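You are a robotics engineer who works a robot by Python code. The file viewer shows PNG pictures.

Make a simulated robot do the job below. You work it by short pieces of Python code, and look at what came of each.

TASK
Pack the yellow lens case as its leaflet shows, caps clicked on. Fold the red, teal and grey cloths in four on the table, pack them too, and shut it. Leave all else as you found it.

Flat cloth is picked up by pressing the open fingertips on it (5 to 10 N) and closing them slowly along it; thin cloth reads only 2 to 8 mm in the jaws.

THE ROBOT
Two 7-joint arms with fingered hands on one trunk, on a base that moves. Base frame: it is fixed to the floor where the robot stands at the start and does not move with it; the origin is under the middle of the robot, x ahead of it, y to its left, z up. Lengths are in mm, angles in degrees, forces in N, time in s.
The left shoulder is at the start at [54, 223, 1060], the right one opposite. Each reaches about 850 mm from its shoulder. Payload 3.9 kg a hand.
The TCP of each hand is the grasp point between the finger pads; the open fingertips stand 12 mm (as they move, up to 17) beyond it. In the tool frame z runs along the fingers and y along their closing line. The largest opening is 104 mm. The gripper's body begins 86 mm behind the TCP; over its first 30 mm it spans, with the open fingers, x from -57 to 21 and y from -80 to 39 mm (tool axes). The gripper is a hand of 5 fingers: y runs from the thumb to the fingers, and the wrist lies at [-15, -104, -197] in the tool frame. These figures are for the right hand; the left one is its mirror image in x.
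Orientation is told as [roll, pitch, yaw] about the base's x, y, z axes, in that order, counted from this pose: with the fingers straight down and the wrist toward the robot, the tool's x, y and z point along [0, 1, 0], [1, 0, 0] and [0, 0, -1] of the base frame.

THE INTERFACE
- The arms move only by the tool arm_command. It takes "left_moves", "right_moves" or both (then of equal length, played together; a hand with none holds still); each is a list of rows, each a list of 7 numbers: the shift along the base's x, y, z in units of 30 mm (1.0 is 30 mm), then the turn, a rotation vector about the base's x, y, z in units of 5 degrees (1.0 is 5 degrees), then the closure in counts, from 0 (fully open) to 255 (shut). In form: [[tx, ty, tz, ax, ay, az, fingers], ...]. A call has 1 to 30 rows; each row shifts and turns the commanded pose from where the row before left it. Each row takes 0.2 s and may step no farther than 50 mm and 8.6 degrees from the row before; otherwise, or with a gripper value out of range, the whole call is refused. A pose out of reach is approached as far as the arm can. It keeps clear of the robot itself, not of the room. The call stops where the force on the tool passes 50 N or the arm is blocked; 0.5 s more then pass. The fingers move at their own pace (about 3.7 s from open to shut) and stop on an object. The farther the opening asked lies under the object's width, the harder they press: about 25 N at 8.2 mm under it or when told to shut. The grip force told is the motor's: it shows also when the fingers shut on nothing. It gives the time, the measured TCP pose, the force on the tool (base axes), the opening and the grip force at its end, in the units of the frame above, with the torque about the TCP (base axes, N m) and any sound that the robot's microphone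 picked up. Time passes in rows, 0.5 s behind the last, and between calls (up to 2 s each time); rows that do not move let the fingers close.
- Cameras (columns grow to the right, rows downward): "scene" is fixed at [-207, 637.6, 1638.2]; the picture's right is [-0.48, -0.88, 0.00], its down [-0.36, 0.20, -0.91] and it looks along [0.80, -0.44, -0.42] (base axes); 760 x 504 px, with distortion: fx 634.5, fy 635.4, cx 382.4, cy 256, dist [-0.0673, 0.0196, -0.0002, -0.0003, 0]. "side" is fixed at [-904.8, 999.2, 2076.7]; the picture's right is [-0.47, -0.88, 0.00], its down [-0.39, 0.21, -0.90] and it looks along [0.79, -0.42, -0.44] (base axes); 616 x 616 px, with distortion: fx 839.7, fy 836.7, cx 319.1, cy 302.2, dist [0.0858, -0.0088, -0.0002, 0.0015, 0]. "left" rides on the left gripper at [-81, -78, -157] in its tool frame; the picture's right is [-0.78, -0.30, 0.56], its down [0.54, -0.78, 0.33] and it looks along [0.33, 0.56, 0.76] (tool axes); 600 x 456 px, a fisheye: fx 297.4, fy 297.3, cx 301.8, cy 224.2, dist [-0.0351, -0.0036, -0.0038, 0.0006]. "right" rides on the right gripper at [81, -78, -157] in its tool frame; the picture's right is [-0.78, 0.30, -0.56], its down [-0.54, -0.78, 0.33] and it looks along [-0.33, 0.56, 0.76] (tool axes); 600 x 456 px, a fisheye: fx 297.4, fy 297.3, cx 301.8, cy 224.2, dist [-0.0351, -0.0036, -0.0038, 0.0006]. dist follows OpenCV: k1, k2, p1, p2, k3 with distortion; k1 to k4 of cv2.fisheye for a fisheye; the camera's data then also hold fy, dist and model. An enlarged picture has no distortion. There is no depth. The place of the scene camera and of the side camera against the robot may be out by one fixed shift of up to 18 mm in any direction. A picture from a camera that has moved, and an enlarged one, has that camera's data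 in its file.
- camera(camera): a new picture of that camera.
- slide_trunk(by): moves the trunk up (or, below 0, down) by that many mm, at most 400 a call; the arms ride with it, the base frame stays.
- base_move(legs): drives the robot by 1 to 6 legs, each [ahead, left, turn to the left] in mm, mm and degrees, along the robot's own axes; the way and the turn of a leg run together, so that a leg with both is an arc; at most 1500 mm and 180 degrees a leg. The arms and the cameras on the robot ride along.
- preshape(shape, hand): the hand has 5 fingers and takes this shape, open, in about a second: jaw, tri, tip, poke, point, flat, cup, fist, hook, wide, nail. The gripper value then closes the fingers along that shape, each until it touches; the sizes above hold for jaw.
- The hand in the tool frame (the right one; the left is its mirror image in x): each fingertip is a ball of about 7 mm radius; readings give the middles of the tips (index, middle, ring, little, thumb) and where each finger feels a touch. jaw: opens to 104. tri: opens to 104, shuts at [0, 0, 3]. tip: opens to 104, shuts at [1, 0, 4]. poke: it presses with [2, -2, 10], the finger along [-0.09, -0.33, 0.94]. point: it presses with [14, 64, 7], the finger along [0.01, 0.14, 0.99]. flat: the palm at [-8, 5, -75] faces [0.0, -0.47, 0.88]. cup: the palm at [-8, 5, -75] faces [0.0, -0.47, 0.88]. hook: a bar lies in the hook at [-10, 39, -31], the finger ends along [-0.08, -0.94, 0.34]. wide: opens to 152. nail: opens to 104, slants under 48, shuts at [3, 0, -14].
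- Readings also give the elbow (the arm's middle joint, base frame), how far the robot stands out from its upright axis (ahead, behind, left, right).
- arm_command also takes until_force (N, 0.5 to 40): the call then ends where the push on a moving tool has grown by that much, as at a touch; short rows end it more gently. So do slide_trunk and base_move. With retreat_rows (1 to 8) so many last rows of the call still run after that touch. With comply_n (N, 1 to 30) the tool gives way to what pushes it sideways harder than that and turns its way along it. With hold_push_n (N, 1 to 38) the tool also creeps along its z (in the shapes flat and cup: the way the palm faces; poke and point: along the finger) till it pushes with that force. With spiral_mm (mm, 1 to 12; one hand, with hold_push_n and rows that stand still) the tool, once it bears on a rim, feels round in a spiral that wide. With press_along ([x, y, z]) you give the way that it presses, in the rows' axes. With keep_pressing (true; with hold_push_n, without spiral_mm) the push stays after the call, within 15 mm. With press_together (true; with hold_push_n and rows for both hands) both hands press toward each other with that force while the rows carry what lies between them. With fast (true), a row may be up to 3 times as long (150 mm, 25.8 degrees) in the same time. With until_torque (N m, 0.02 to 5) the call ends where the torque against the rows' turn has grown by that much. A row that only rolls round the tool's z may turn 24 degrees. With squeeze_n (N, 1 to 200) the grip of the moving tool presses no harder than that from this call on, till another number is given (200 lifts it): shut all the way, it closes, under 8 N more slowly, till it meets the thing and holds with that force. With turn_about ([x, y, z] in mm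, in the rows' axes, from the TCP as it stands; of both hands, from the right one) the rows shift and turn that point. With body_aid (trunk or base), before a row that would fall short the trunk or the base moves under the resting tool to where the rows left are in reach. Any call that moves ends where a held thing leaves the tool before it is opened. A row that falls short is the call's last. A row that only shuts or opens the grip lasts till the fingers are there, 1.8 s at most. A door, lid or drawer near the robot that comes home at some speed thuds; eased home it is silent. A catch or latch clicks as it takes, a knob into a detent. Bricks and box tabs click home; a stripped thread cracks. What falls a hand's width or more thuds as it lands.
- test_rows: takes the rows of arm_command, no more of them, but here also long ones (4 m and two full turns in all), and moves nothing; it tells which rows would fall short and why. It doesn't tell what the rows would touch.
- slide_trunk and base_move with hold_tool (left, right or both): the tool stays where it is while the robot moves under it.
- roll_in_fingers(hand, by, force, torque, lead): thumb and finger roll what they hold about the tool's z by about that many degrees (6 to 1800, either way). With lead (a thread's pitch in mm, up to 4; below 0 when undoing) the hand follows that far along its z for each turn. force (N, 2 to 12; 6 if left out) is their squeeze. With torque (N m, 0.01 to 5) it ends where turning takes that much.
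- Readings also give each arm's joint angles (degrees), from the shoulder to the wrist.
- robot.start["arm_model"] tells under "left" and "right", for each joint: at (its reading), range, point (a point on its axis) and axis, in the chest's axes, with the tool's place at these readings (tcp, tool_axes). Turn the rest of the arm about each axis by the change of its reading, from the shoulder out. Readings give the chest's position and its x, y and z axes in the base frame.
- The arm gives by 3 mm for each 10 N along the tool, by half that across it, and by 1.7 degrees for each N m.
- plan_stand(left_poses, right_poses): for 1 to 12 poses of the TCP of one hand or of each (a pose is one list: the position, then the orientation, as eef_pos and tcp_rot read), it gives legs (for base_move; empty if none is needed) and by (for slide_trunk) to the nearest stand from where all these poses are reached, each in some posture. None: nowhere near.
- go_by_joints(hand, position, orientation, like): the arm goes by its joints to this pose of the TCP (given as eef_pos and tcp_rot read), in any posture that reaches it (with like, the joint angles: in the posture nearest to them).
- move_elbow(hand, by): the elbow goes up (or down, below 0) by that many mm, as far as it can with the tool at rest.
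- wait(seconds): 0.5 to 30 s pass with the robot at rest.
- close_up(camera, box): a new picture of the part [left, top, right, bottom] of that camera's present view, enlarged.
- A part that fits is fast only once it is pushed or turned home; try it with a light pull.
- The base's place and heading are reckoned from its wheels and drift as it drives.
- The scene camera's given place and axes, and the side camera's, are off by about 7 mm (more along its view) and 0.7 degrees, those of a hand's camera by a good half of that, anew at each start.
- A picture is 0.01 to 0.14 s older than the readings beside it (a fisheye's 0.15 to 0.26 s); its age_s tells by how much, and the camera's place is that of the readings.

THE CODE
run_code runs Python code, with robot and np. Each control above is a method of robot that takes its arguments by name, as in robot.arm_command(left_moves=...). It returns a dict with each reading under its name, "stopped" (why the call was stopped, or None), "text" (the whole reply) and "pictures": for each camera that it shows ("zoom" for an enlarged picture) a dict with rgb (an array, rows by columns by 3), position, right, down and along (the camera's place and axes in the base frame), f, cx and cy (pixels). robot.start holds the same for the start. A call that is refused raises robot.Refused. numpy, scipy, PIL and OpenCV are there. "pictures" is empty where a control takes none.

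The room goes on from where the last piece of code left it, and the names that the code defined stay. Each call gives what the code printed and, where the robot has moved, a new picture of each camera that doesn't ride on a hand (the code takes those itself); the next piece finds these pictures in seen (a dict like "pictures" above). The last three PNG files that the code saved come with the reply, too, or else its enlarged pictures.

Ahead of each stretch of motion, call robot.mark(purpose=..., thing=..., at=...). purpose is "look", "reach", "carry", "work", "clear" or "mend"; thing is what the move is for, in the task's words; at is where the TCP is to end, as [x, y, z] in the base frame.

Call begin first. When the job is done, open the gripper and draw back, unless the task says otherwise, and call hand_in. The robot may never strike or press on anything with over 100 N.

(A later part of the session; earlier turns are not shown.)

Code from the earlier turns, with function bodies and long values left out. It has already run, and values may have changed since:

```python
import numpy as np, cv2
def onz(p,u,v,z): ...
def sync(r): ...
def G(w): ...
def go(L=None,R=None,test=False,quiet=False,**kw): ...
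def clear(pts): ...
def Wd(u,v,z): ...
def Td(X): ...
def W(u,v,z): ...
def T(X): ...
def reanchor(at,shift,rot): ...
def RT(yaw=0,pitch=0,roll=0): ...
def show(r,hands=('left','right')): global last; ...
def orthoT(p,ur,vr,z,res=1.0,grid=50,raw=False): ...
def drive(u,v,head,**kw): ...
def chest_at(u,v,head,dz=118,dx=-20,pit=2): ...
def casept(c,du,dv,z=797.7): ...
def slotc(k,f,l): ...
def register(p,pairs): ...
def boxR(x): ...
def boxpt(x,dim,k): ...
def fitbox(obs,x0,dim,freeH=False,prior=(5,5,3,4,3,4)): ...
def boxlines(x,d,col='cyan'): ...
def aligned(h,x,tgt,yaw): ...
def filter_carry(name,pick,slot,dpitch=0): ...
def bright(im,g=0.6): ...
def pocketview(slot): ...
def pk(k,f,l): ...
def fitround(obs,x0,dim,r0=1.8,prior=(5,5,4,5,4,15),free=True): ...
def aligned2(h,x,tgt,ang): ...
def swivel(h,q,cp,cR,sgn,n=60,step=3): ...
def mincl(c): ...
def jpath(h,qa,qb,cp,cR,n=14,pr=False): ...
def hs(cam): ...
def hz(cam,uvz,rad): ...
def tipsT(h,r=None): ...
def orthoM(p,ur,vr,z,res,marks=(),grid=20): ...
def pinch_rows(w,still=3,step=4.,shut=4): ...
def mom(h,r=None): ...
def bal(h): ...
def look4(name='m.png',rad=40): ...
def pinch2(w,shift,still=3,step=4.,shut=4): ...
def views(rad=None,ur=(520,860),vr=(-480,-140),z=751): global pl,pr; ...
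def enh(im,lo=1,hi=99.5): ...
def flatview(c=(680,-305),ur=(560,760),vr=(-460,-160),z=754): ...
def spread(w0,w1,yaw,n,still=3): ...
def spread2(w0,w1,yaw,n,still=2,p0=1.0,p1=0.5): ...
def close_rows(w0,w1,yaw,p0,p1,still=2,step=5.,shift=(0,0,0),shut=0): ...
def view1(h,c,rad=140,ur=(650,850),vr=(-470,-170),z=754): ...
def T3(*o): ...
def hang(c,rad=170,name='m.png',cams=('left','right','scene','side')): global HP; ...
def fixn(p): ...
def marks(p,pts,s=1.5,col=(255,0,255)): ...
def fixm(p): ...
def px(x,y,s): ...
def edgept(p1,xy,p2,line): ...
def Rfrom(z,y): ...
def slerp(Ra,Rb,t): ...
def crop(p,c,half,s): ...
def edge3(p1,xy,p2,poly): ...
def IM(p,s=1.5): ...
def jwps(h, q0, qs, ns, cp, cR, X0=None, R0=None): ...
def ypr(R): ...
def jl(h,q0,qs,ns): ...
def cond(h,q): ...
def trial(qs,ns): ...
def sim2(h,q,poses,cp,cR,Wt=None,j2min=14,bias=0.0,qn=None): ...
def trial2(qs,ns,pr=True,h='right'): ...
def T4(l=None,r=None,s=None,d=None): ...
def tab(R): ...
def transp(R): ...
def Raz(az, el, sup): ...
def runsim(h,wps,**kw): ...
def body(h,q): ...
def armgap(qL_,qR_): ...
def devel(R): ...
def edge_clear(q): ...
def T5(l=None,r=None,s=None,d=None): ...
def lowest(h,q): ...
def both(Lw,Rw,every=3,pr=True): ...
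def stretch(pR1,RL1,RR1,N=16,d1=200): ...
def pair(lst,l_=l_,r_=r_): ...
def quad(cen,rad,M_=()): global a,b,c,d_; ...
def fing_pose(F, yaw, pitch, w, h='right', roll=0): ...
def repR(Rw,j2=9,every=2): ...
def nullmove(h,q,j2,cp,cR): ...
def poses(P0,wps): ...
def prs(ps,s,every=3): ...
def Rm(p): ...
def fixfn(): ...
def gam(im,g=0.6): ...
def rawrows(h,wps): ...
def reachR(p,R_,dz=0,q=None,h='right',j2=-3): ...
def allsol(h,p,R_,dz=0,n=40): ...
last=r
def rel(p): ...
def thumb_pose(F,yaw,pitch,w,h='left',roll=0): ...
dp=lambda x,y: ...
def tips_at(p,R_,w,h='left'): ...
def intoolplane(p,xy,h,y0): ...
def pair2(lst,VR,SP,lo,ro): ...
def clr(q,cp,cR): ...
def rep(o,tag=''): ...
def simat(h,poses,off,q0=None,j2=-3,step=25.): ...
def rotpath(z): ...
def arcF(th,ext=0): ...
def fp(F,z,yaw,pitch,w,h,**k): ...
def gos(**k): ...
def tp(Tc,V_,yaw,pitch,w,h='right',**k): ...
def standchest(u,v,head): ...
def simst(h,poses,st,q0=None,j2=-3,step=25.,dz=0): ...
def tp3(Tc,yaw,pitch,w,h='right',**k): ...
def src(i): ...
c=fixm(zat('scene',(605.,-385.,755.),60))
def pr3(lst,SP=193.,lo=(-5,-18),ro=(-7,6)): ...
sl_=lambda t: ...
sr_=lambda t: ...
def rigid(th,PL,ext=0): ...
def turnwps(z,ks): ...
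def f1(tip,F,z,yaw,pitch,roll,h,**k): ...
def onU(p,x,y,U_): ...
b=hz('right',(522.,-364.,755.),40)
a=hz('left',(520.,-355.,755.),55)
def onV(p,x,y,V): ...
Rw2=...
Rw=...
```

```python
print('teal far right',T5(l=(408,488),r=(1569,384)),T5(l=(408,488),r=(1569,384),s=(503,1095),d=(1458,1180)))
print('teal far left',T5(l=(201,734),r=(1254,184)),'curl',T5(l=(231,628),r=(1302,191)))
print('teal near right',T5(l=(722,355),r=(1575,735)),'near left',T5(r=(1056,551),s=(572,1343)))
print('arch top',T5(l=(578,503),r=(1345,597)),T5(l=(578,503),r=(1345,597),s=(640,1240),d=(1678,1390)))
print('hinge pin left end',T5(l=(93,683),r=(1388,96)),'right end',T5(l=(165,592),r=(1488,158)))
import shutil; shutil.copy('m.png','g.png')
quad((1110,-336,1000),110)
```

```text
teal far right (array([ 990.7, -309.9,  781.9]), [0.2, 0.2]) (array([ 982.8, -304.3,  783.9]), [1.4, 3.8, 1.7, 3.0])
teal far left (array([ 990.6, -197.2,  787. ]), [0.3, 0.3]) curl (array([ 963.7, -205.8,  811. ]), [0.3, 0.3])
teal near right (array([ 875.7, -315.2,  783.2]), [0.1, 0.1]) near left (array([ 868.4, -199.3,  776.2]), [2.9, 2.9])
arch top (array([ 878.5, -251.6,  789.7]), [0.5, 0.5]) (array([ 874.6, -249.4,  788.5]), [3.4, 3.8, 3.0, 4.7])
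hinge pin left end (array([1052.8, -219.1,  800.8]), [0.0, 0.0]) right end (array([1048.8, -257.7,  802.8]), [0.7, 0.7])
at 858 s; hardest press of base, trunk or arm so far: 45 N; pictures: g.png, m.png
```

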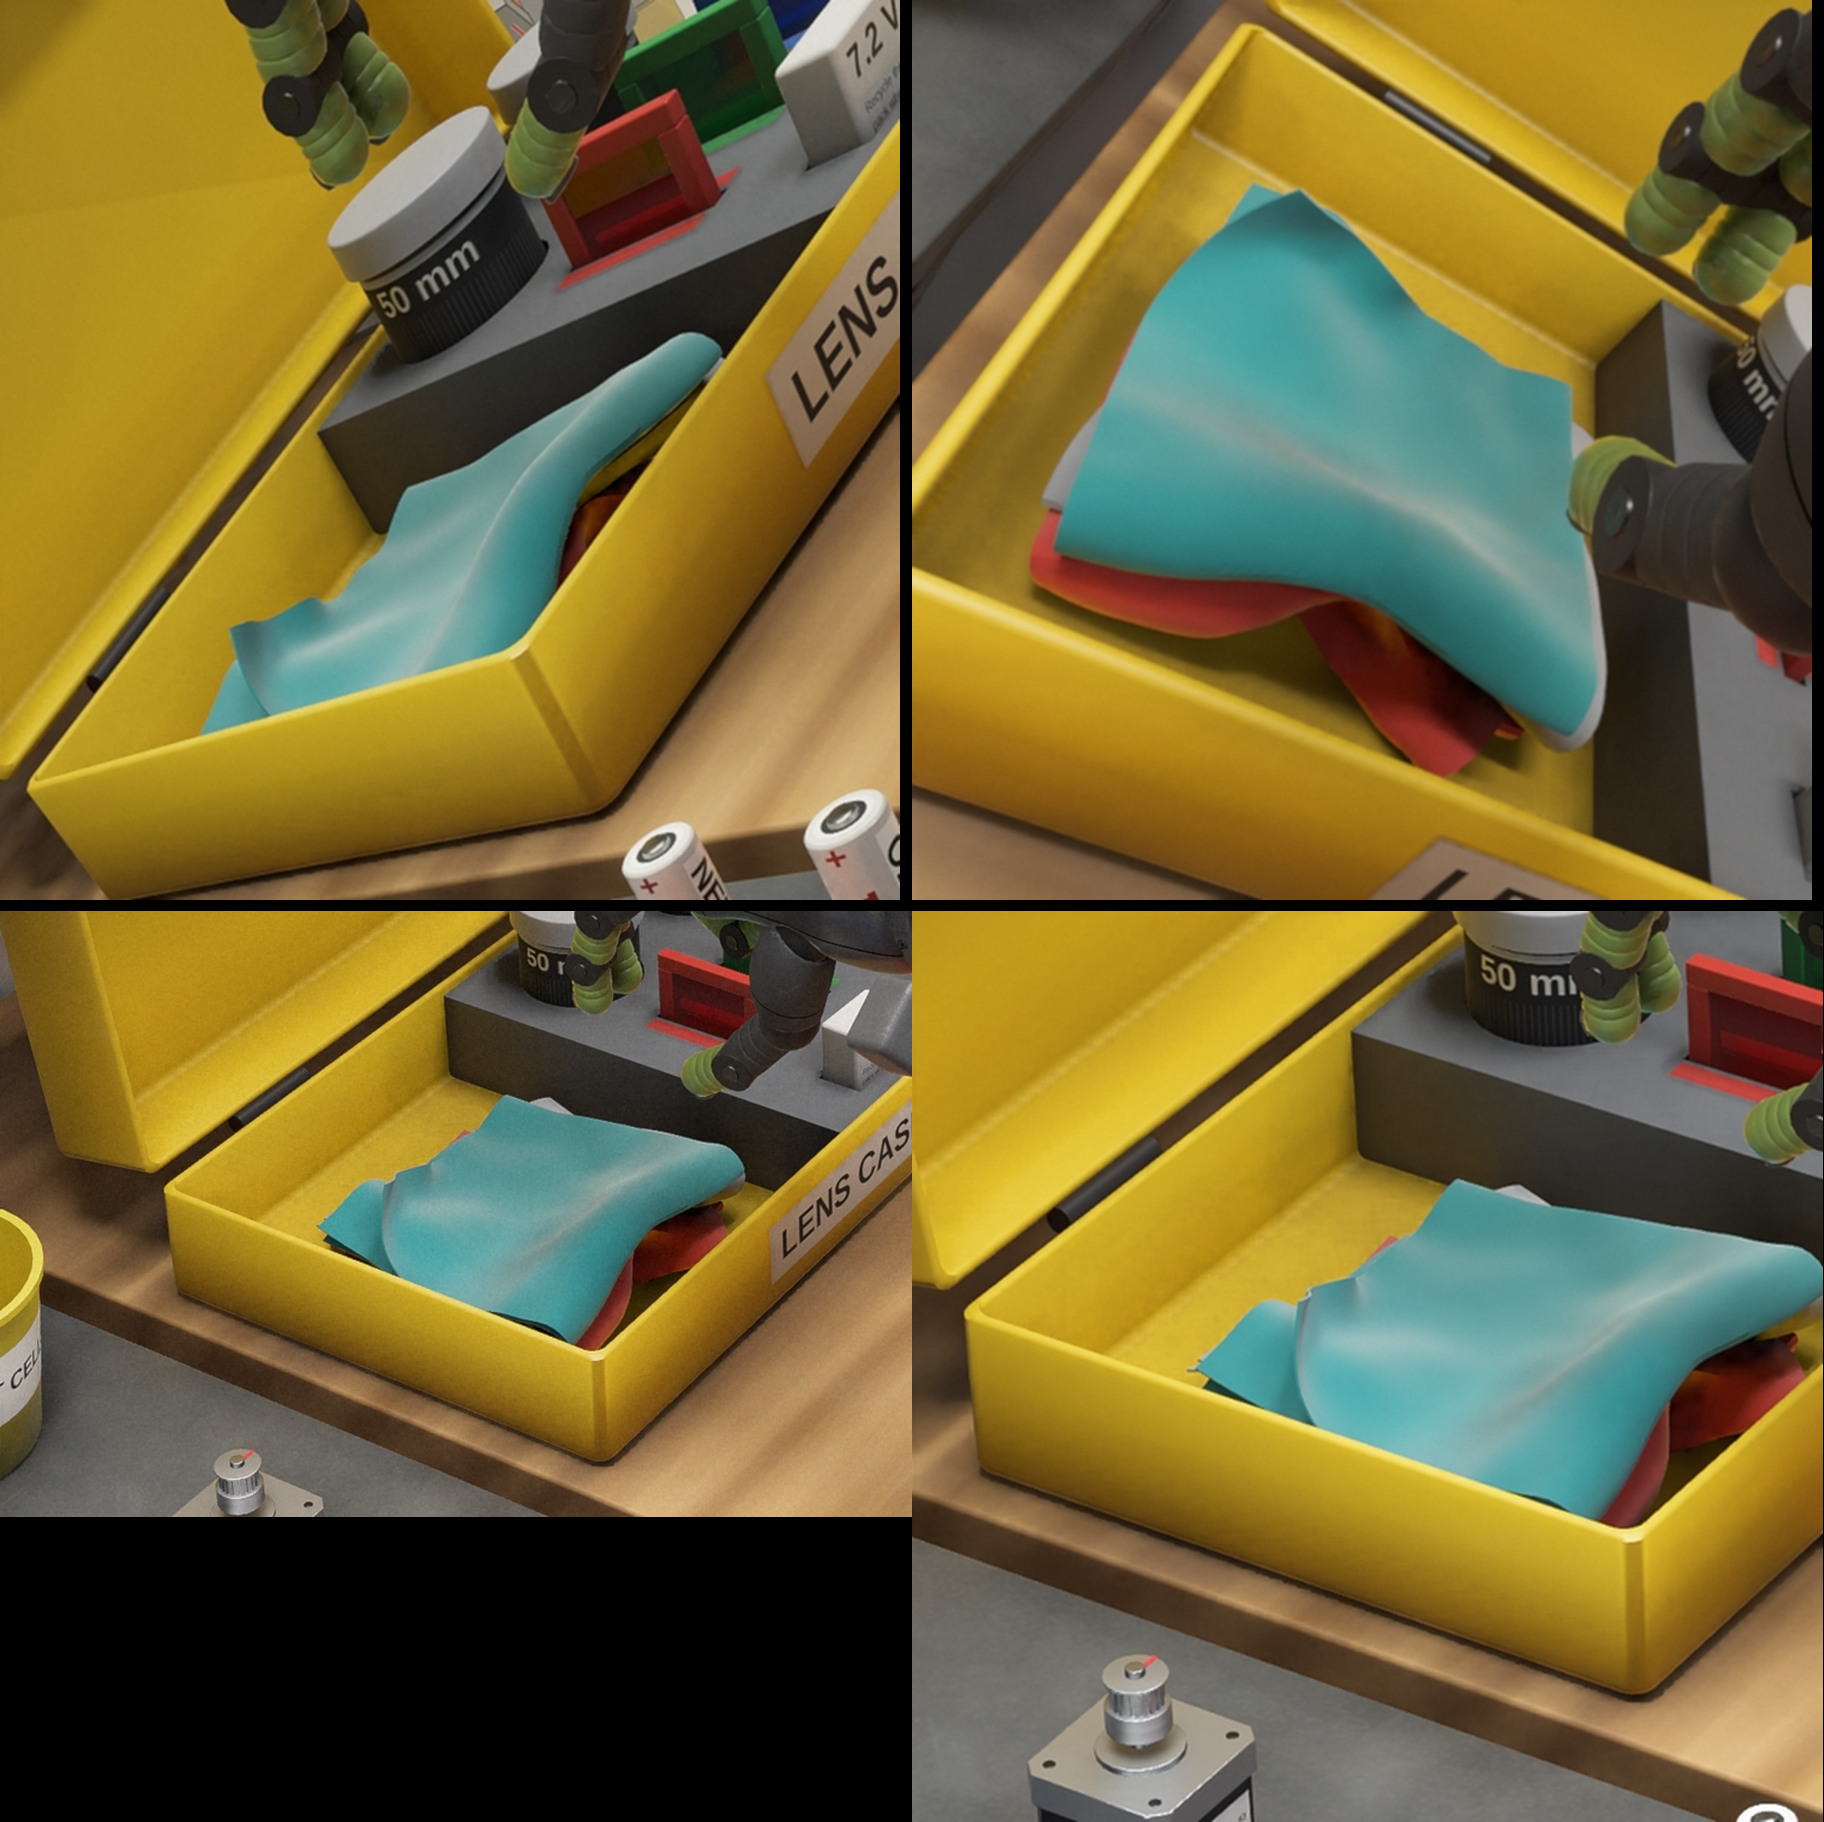

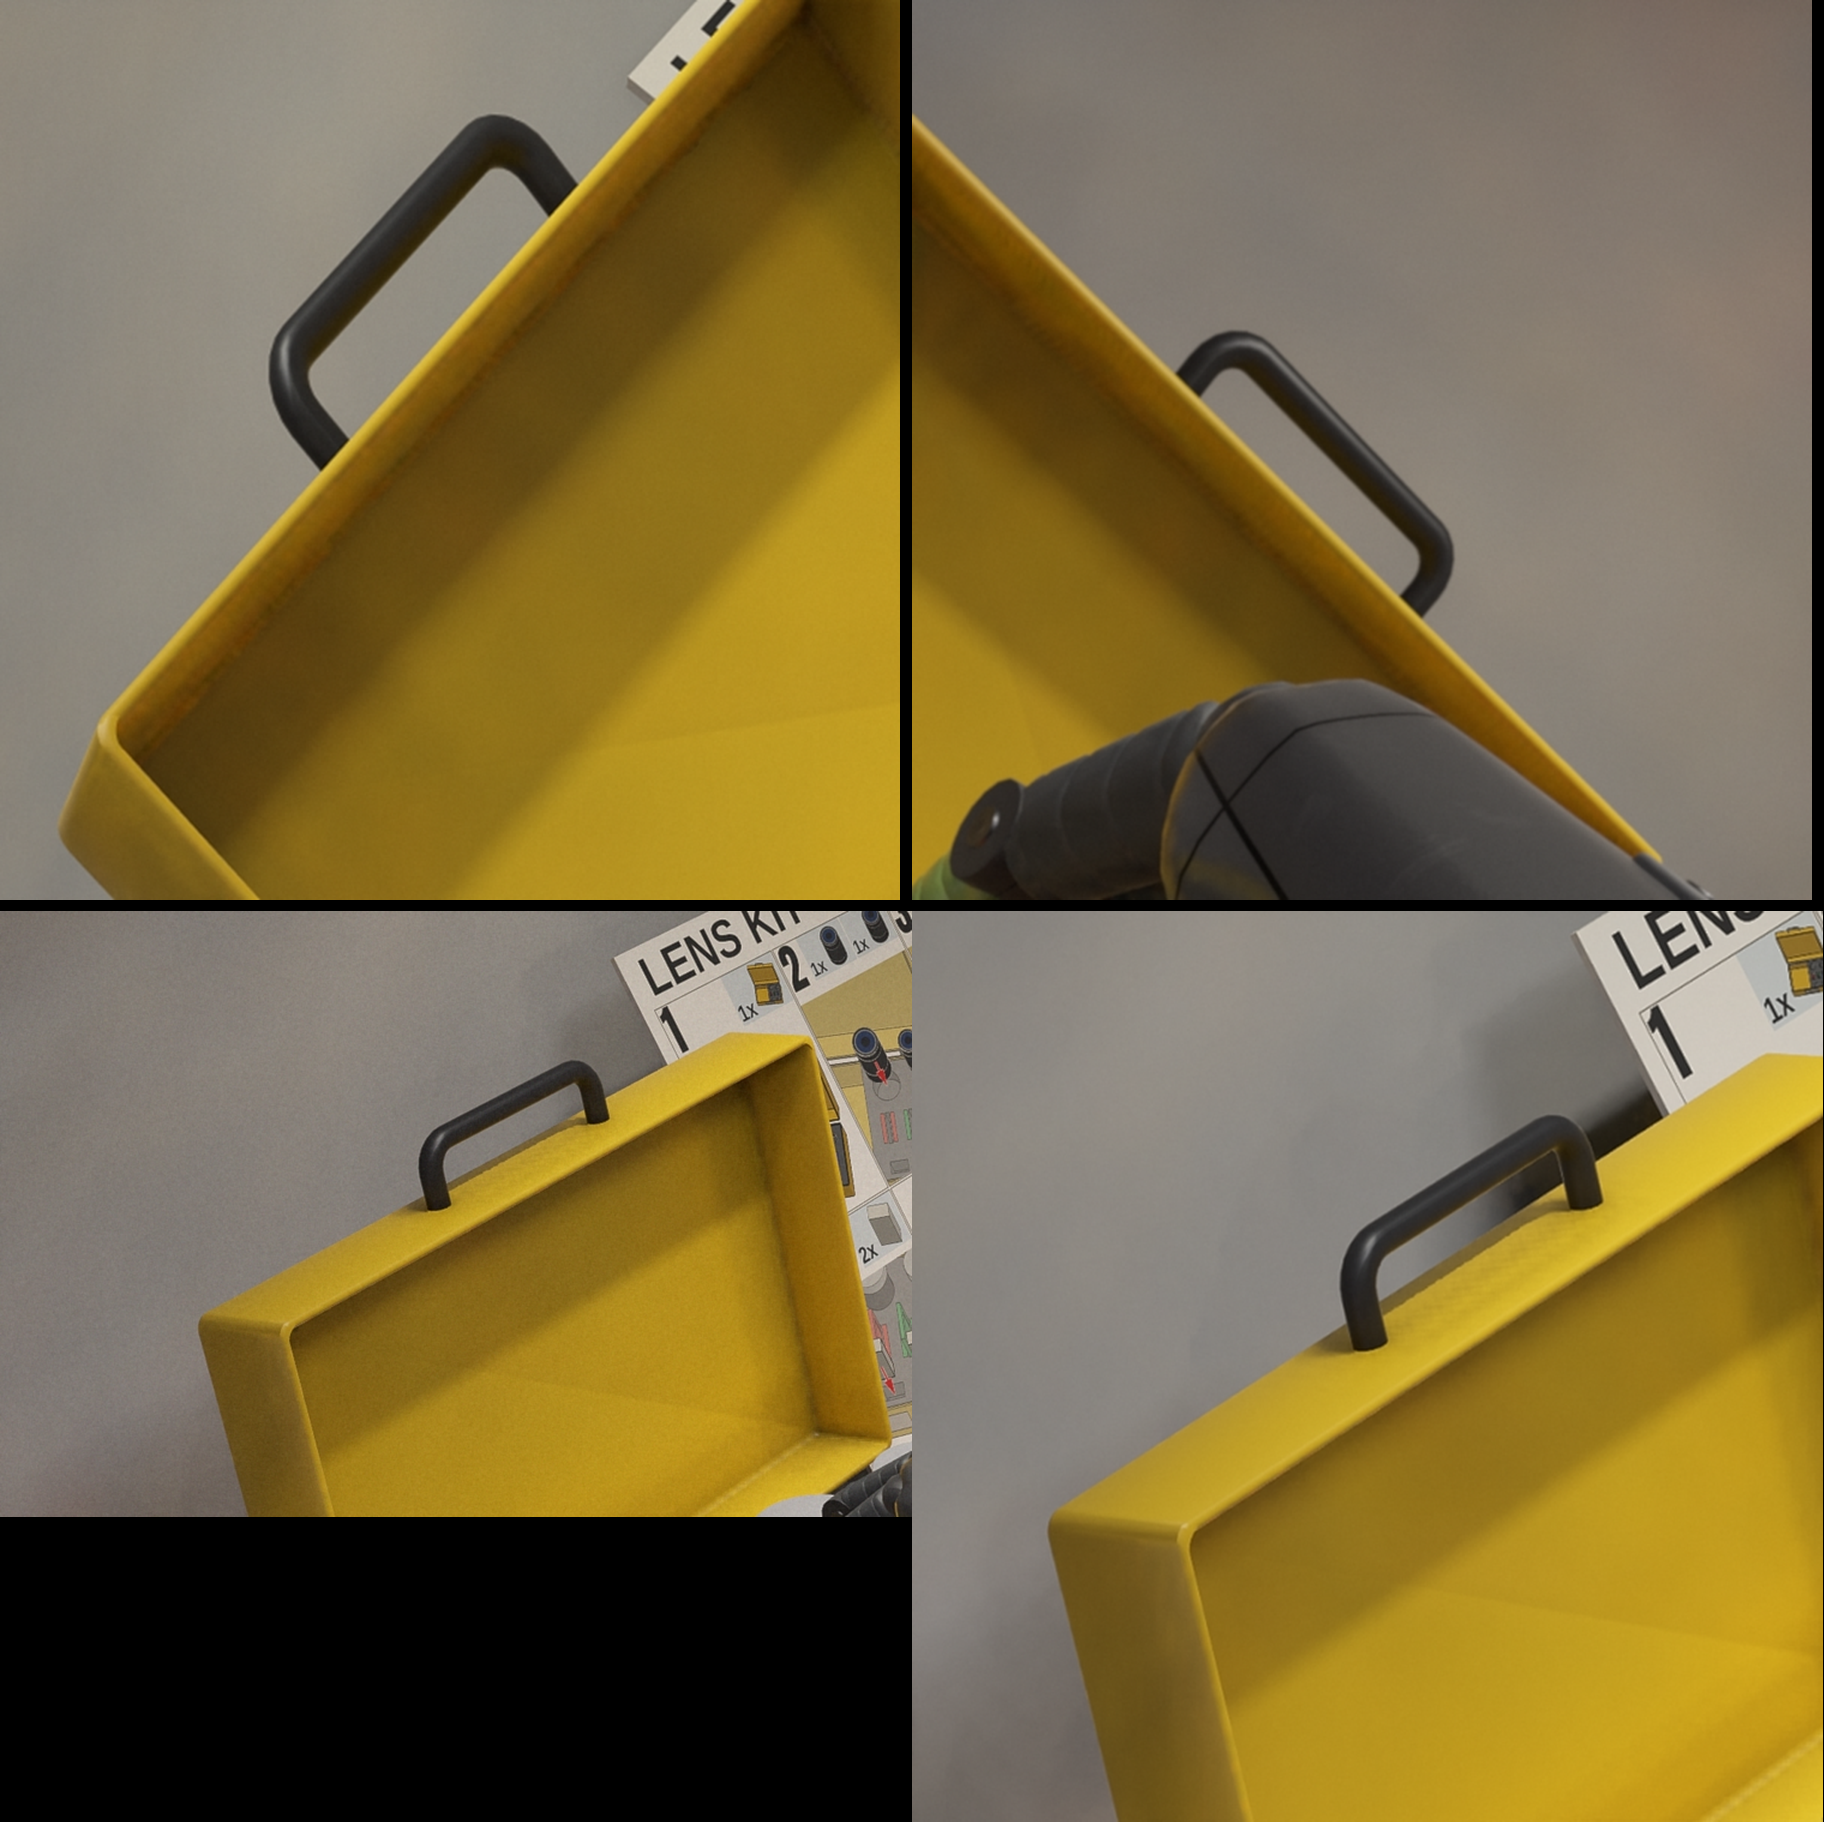

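```python
def linefit(pL,pR):
    pass
print('handle left bend',T5(l=(288,375),r=(1237,349)),'right bend',T5(l=(497,140),r=(1436,555)))
print('lid TL corner rim',T5(l=(106,716),s=(289,1323),d=(1185,1527)))
# bar as a line along V: intersect the two cameras' planes
def plane(p,q1,q2):
    O_=np.array(p['position'],float); A=onz(p,*q1,1500)-O_; B=onz(p,*q2,1500)-O_
    n=np.cross(A,B); return n/np.linalg.norm(n),O_
def line2(p1,q1,q2,p2,r1,r2,Vs=(-300,-340,-380)):
    n1,o1=plane(p1,q1,q2); n2,o2=plane(p2,r1,r2); out=[]
    for V in Vs:
        nv=Wd(np.array([0,1.,0])); X=np.linalg.solve(np.array([n1,n2,nv]),np.array([n1@o1,n2@o2,nv@W(0,V,0)])); out.append(T(X).round(1))
    return out,np.degrees(np.arccos(abs(n1@n2))).round(1)
print('bar L/R',line2(a,px(315,324,1.5),px(470,155,1.5),b,px(1272-912,367,1.5),px(1420-912,518,1.5)))
print('bar R/scene',line2(b,px(1272-912,367,1.5),px(1420-912,518,1.5),c,px(452,1133-912,1.2),px(562,1076-912,1.2)))
print('rim R/scene',line2(b,px(920-912,125,1.5),px(1600-912,798,1.5),c,px(300,1320-912,1.2),px(800,1042-912,1.2)))
quad((975,-215,795),45)
```

```text
handle left bend (array([1122.1, -293.1, 1027.7]), [0.5, 0.5]) right bend (array([1123.6, -384.6, 1028. ]), [0.2, 0.2])
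lid TL corner rim (array([1080.6, -168.9, 1006.7]), [2.3, 1.5, 3.4])
Traceback (most recent call last):
  File "code444", line 14, in <module>
    print('bar L/R',line2(a,px(315,324,1.5),px(470,155,1.5),b,px(1272-912,367,1.5),px(1420-912,518,1.5)))
                    ~~~~~^^^^^^^^^^^^^^^^^^^^^^^^^^^^^^^^^^^^^^^^^^^^^^^^^^^^^^^^^^^^^^^^^^^^^^^^^^^^^^^
  File "code444", line 12, in line2
    nv=Wd(np.array([0,1.,0])); X=np.linalg.solve(np.array([n1,n2,nv]),np.array([n1@o1,n2@o2,nv@W(0,V,0)])); out.append(T(X).round(1))
TypeError: Wd() missing 2 required positional arguments: 'v' and 'z'
at 858 s; hardest press of base, trunk or arm so far: 45 N; pictures: none, as the robot has not moved
```

```python
def line2(p1,q1,q2,p2,r1,r2,Vs=(-300,-340,-380)):
    n1,o1=plane(p1,q1,q2); n2,o2=plane(p2,r1,r2); out=[]
    for V in Vs:
        nv=Wd(0,1.,0); X=np.linalg.solve(np.array([n1,n2,nv]),np.array([n1@o1,n2@o2,nv@W(0,V,0)])); out.append(T(X).round(1))
    return out,np.degrees(np.arccos(abs(n1@n2))).round(1)
print('bar L/R',line2(a,px(315,324,1.5),px(470,155,1.5),b,px(1272-912,367,1.5),px(1420-912,518,1.5)))
print('bar R/scene',line2(b,px(1272-912,367,1.5),px(1420-912,518,1.5),c,px(452,1133-912,1.2),px(562,1076-912,1.2)))
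print('rim R/scene',line2(b,px(920-912,125,1.5),px(1600-912,798,1.5),c,px(300,1320-912,1.2),px(800,1042-912,1.2)))
print('bar dia (right cam)',np.linalg.norm(onU(b,*px(1355-912,428,1.5),1123)-onU(b,*px(1334-912,449,1.5),1123)))
quad((975,-215,795),45)
```

```text
bar L/R ([array([1112.4, -300. , 1030. ]), array([1111.6, -340. , 1029.9]), array([1110.7, -380. , 1029.9])], np.float64(7.0))
bar R/scene ([array([1110.7, -300. , 1029.7]), array([1111.2, -340. , 1029.9]), array([1111.6, -380. , 1030. ])], np.float64(41.1))
rim R/scene ([array([1078.7, -300. , 1007.6]), array([1079.6, -340. , 1007.6]), array([1080.4, -380. , 1007.5])], np.float64(40.5))
bar dia (right cam) 7.756396402958987
at 858 s; hardest press of base, trunk or arm so far: 45 N; pictures: m.png
```

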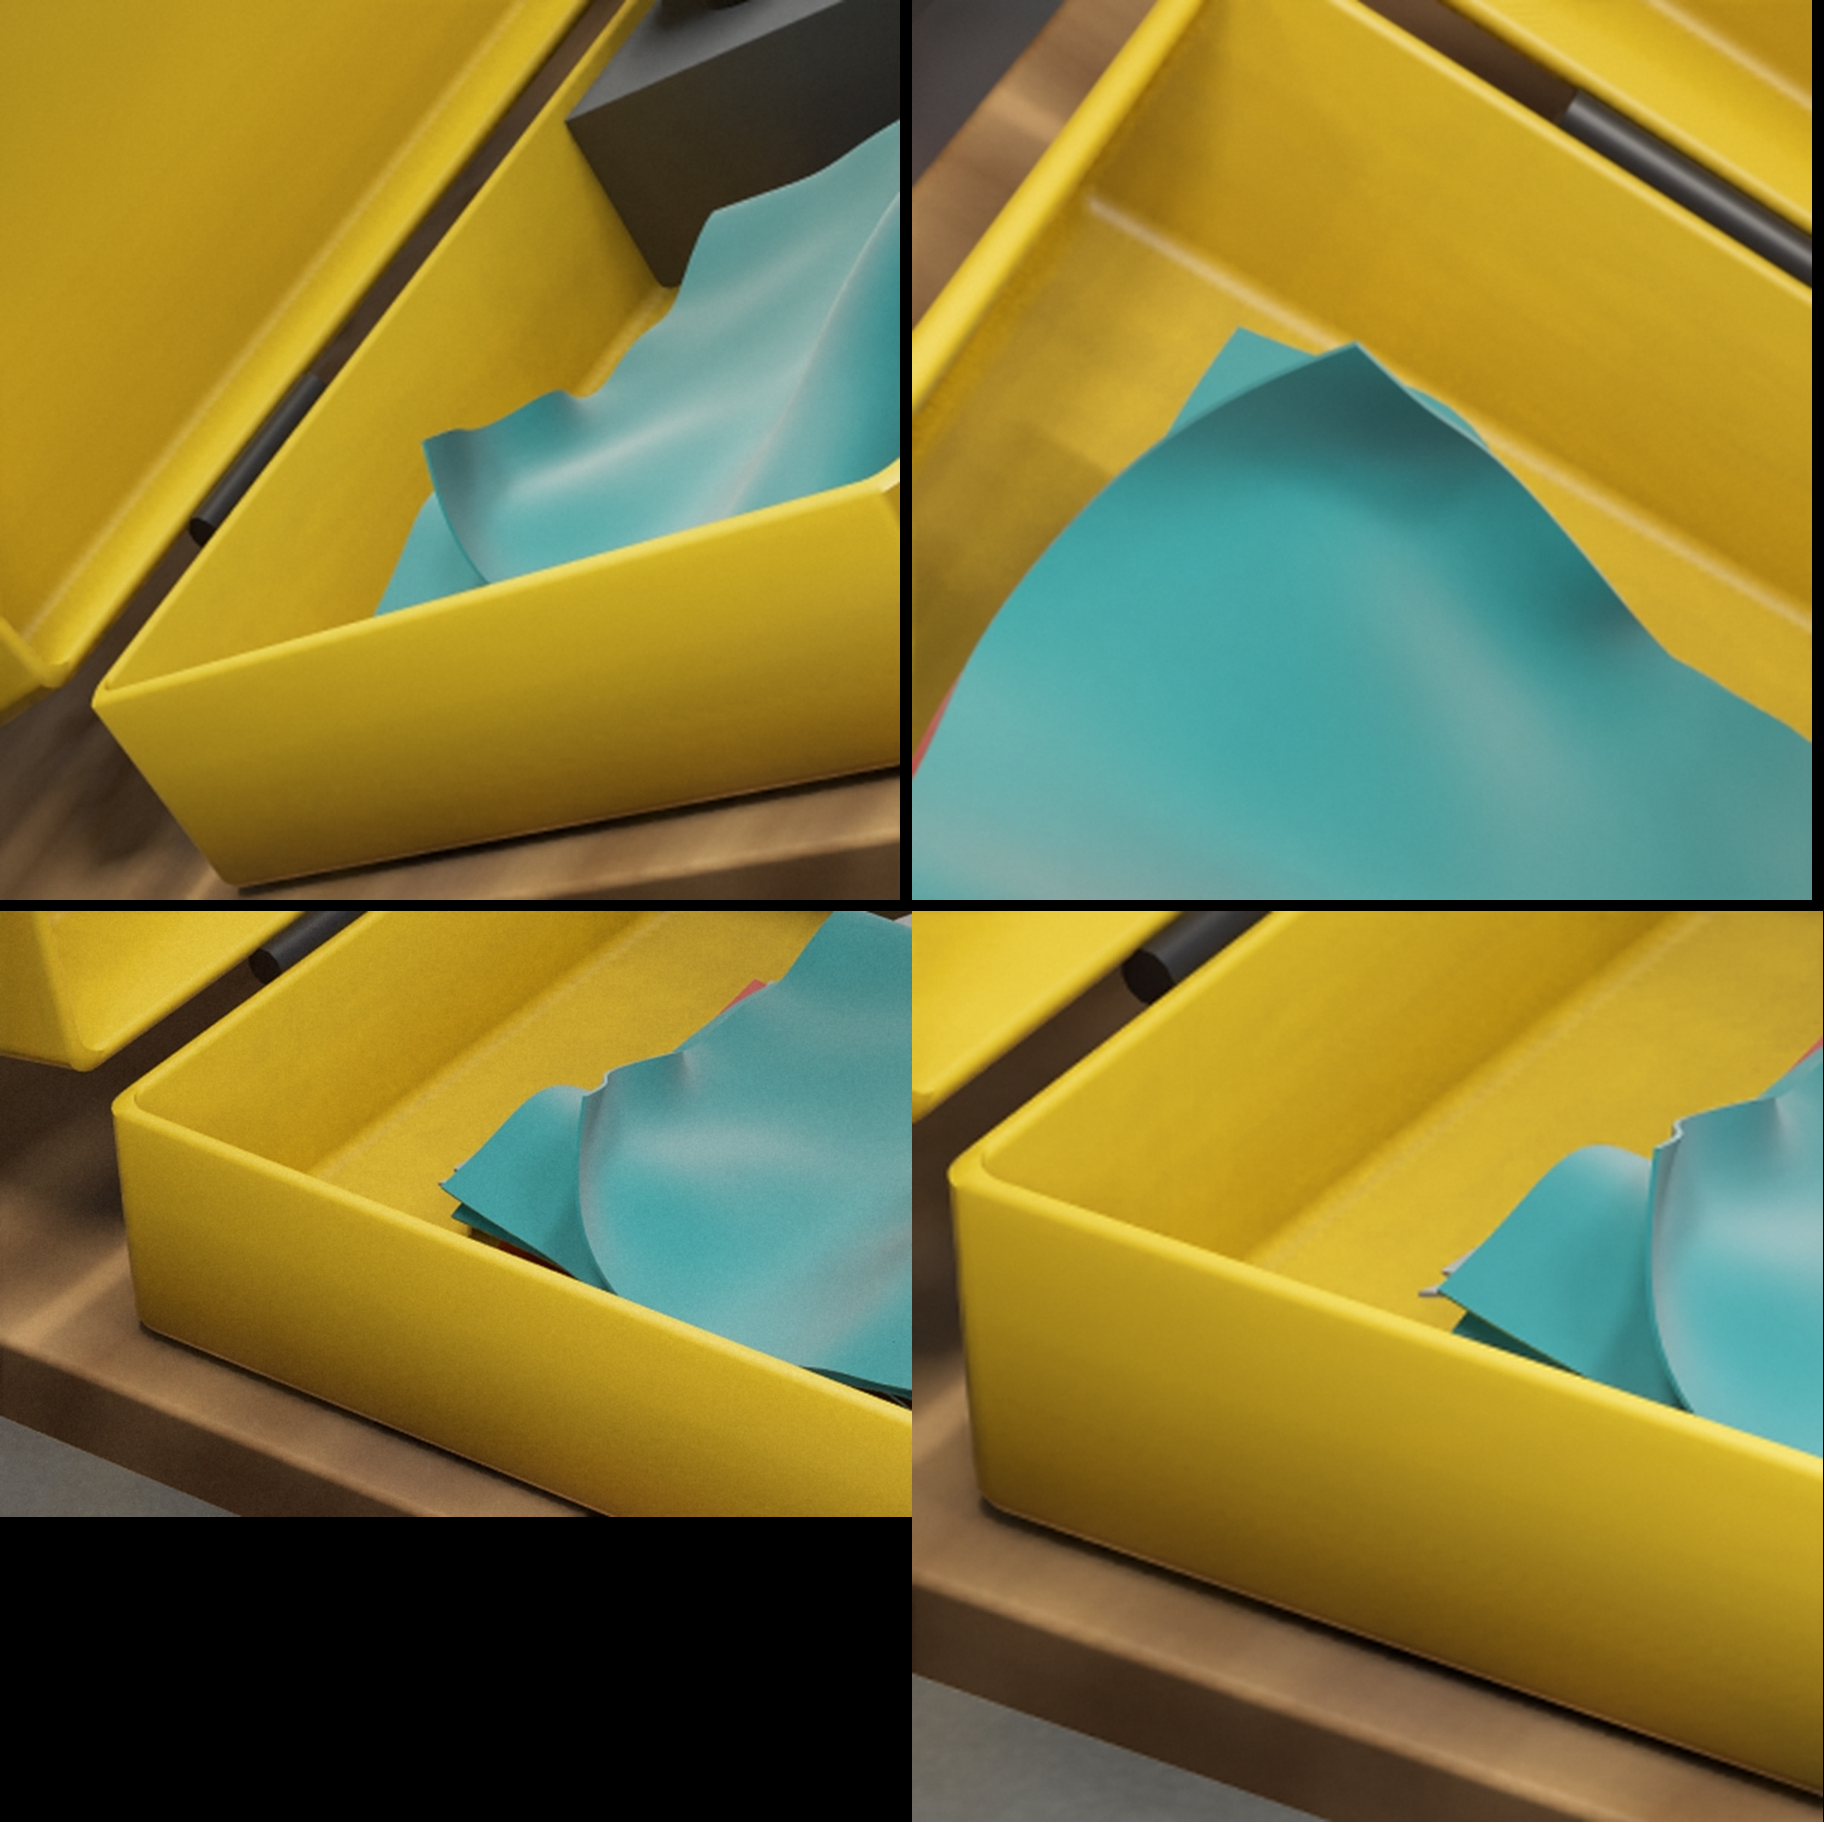

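```python
Rw=[dict(p=(898,-254,835),R=RT(0,-6,0),g=G(24),n=4),dict(p=(903,-253,812),R=RT(0,-2,0),g=G(22),n=2)]
Rp=[dict(p=(903,-253,781),n=5)]
_=repR(Rw+Rp,j2=-20,every=3)
robot.mark(purpose='work',thing='teal cloth',at=[float(x) for x in W(903,-253,781)])
r=gos(R=Rw)
r=go(R=Rp,until_force=4); sync(last)
print(tipsT('right')[[0,1,4]])
quad((925,-255,785),95)
```

```text
2 [ 892 -256  846] q [ 28  43 -25  95  14 -66  48] elb [ 522 -469  969] shelf 106 err 0.00 gap 326
5 [ 903 -253  812] q [ 35  39 -28  83  22 -68  41] elb [ 545 -442  973] shelf 135 err 0.00 gap 326
8 [ 903 -253  793] q [ 34  38 -28  80  21 -65  41] elb [ 542 -439  968] shelf 138 err 0.00 gap 326
10 [ 903 -253  781] q [ 33  38 -28  79  20 -64  41] elb [ 540 -437  965] shelf 140 err 0.00 gap 326
t 859.4 stopped: 
R UVz [ 902.  -251.5  811.8] ypr [ 0.1 -1.8  0.2] F [-0.3  0.7  1.1] w 22.0 gf 0.0 elb [ 544. -440.  972.] q [ 34.  39. -27.  83.  22. -68.  41.]
  > hardest press of base, trunk or arm so far: 45 N
  > stops so far: 1
t 861.1 stopped: 
R UVz [ 902.2 -252.   781. ] ypr [ 0.1 -1.9  0.1] F [0. 0. 0.] w 22.0 gf 0.1 elb [ 538. -436.  963.] q [ 33.  38. -27.  80.  20. -64.  41.]
  > hardest press of base, trunk or arm so far: 45 N
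  > stops so far: 1
[[ 920.4 -243.5  777.4]
 [ 919.8 -260.9  777.6]
 [ 883.8 -252.5  777.4]]
at 861 s; hardest press of base, trunk or arm so far: 45 N; pictures: scene, side, m.png
```

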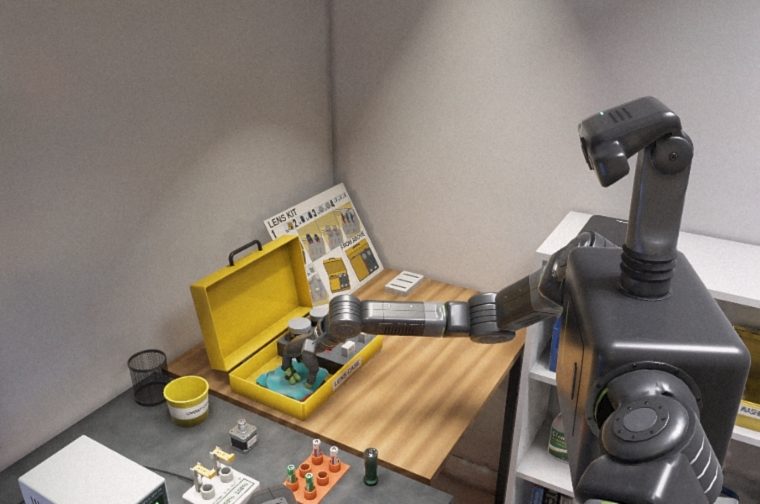

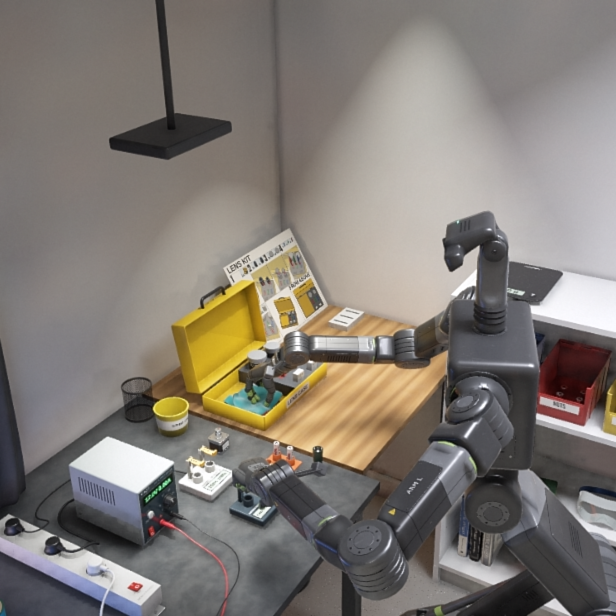

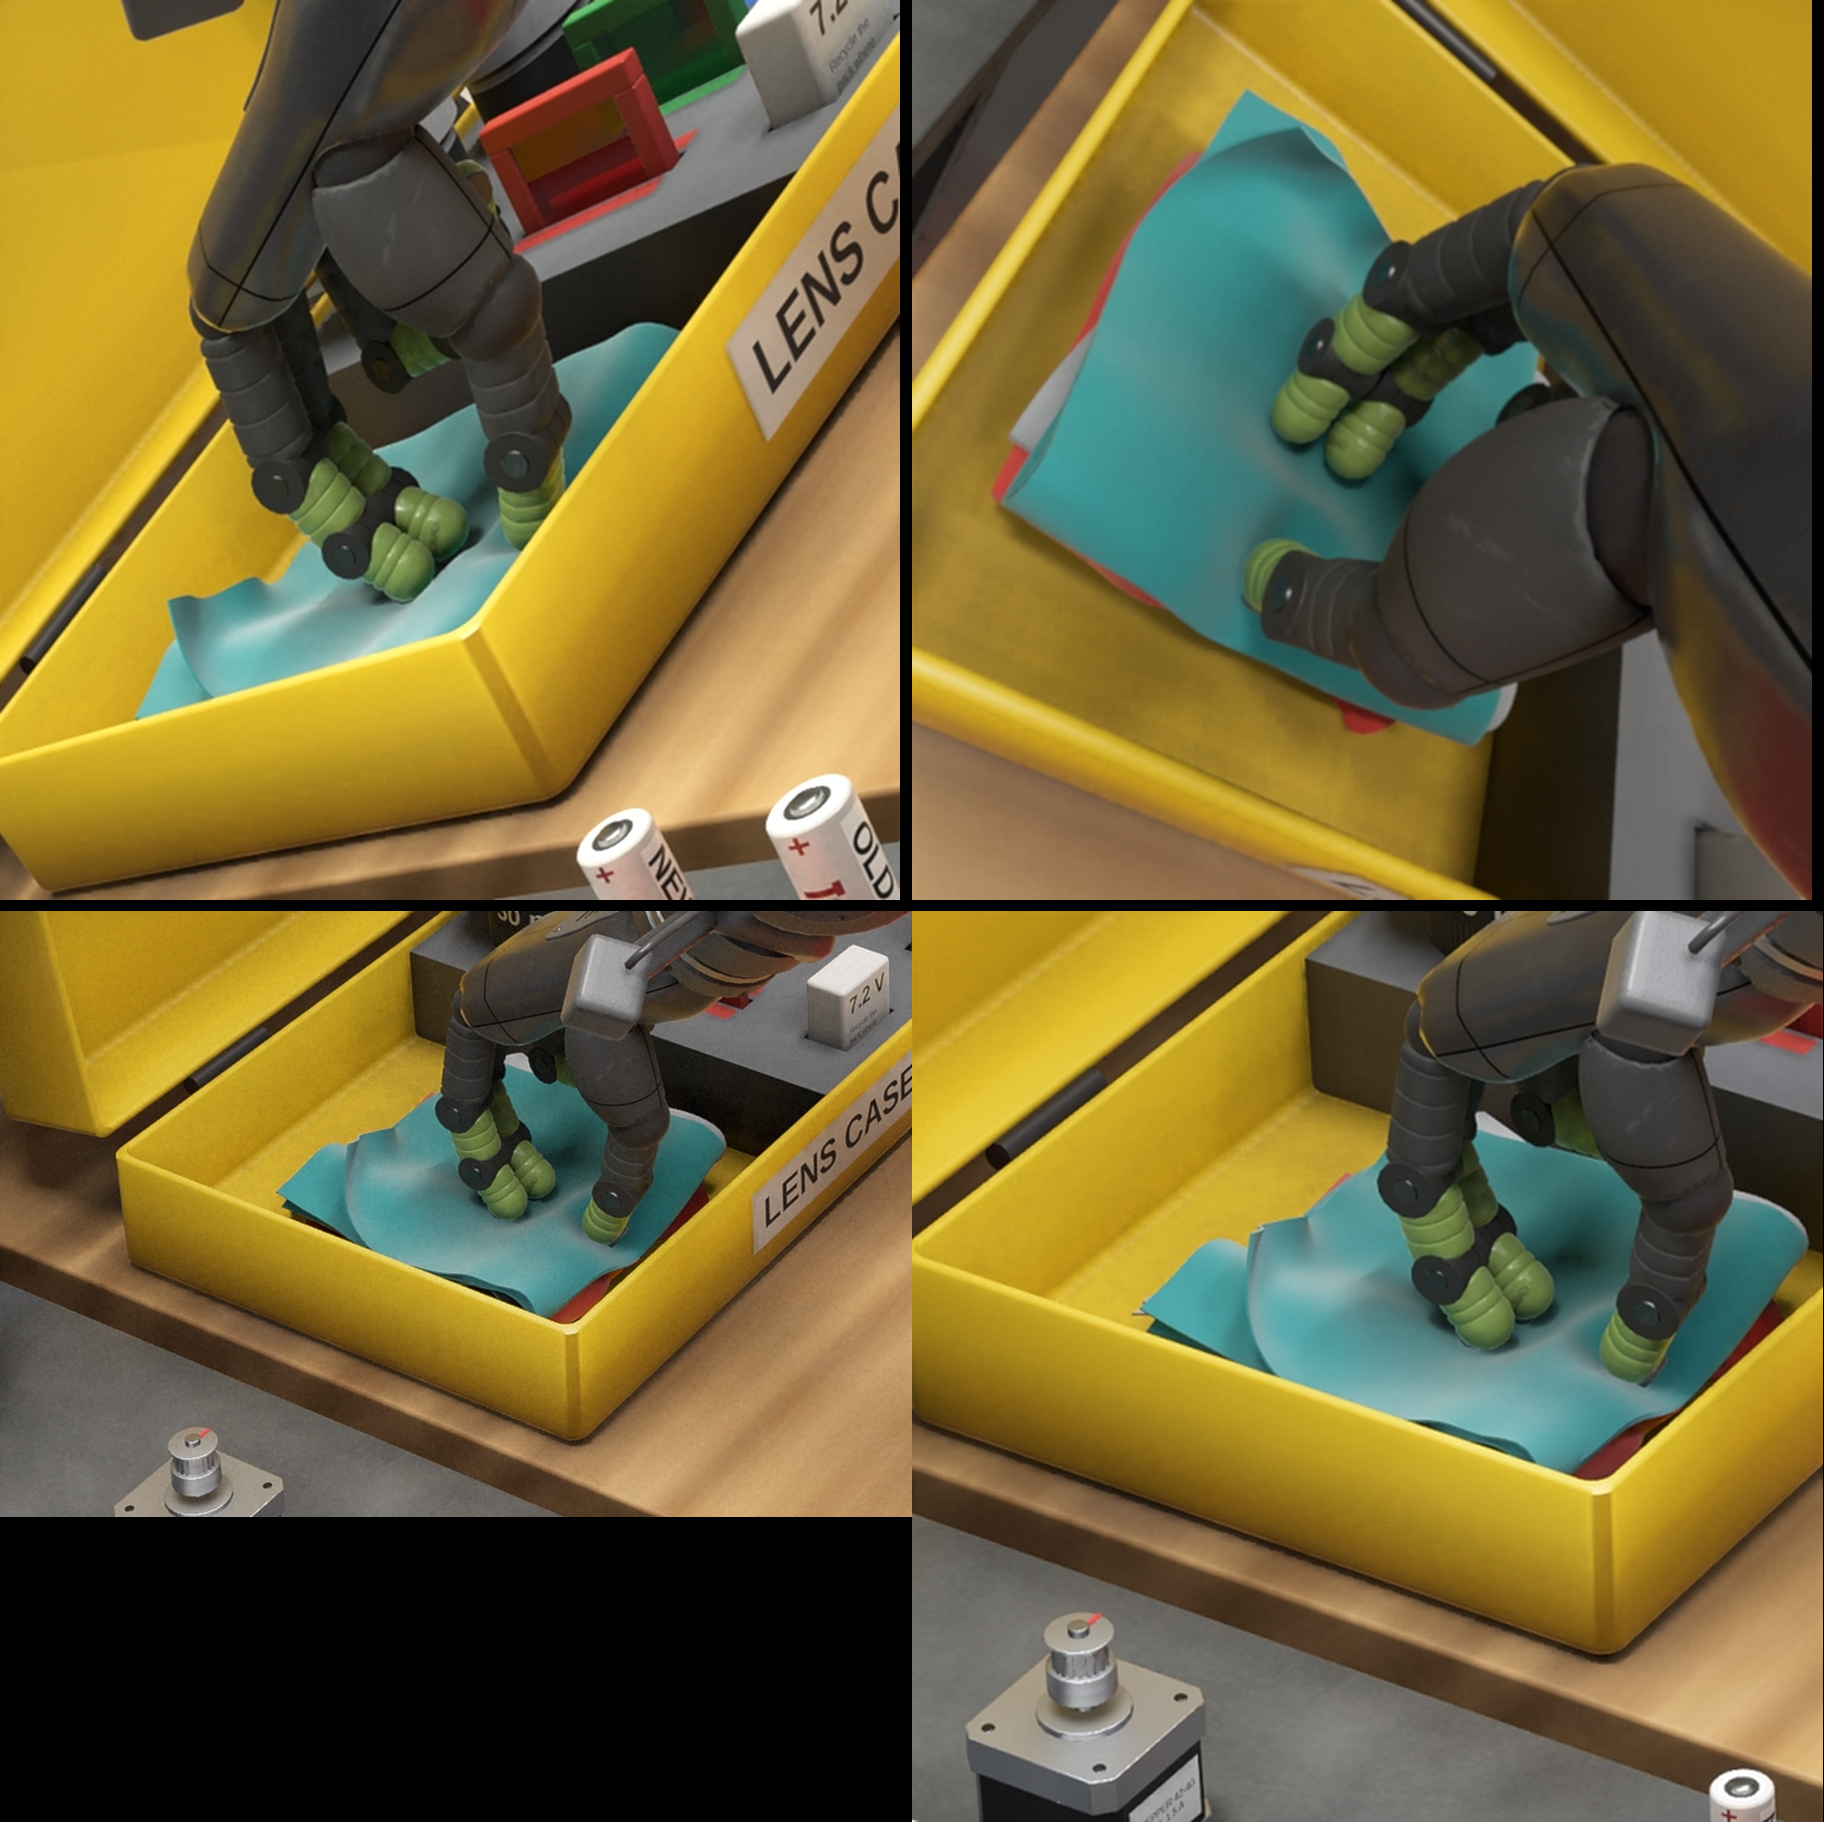

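```python
Rw=[dict(p=(906,-251,808),g=G(16),n=2),fp((944,-226),806,4,0,8,'right',n=2),fp((956,-219),797,4,0,8,'right',n=1),fp((974,-211),792,4,0,8,'right',n=2),fp((991,-206),786,4,0,8,'right',n=2),dict(n=3)]
_=repR(Rw,j2=-20,every=3)
robot.mark(purpose='work',thing='teal cloth',at=[float(x) for x in W(*Rw[-2]['p'])])
r=go(R=Rw)
print(tipsT('right')[[0,1,4]])
quad((955,-235,785),85)
```

```text
2 [ 919 -238  809] q [ 39  36 -28  76  23 -67  36] elb [ 559 -420  975] shelf 159 err 0.00 gap 326
5 [ 954 -213  798] q [ 46  30 -31  62  24 -62  30] elb [ 583 -378  987] shelf 205 err 0.00 gap 326
8 [ 980 -204  790] q [ 52  26 -32  49  24 -56  27] elb [ 599 -348 1002] shelf 235 err 0.00 gap 326
11 [ 980 -204  790] q [ 52  26 -32  49  24 -56  27] elb [ 599 -348 1002] shelf 235 err 0.00 gap 326
t 863.9 stopped: 
R UVz [ 979.5 -203.4  789.7] ypr [4. 0. 0.] F [ 0.1 -0.1 -0.1] w 6.6 gf 0.0 elb [ 598. -348. 1000.] q [ 51.  26. -31.  50.  24. -57.  27.]
  > hardest press of base, trunk or arm so far: 45 N
  > stops so far: 1
[[ 989.5 -194.1  785.3]
 [ 991.2 -211.7  786.2]
 [ 966.8 -204.   786.3]]
at 864 s; hardest press of base, trunk or arm so far: 45 N; pictures: scene, side, m.png
```

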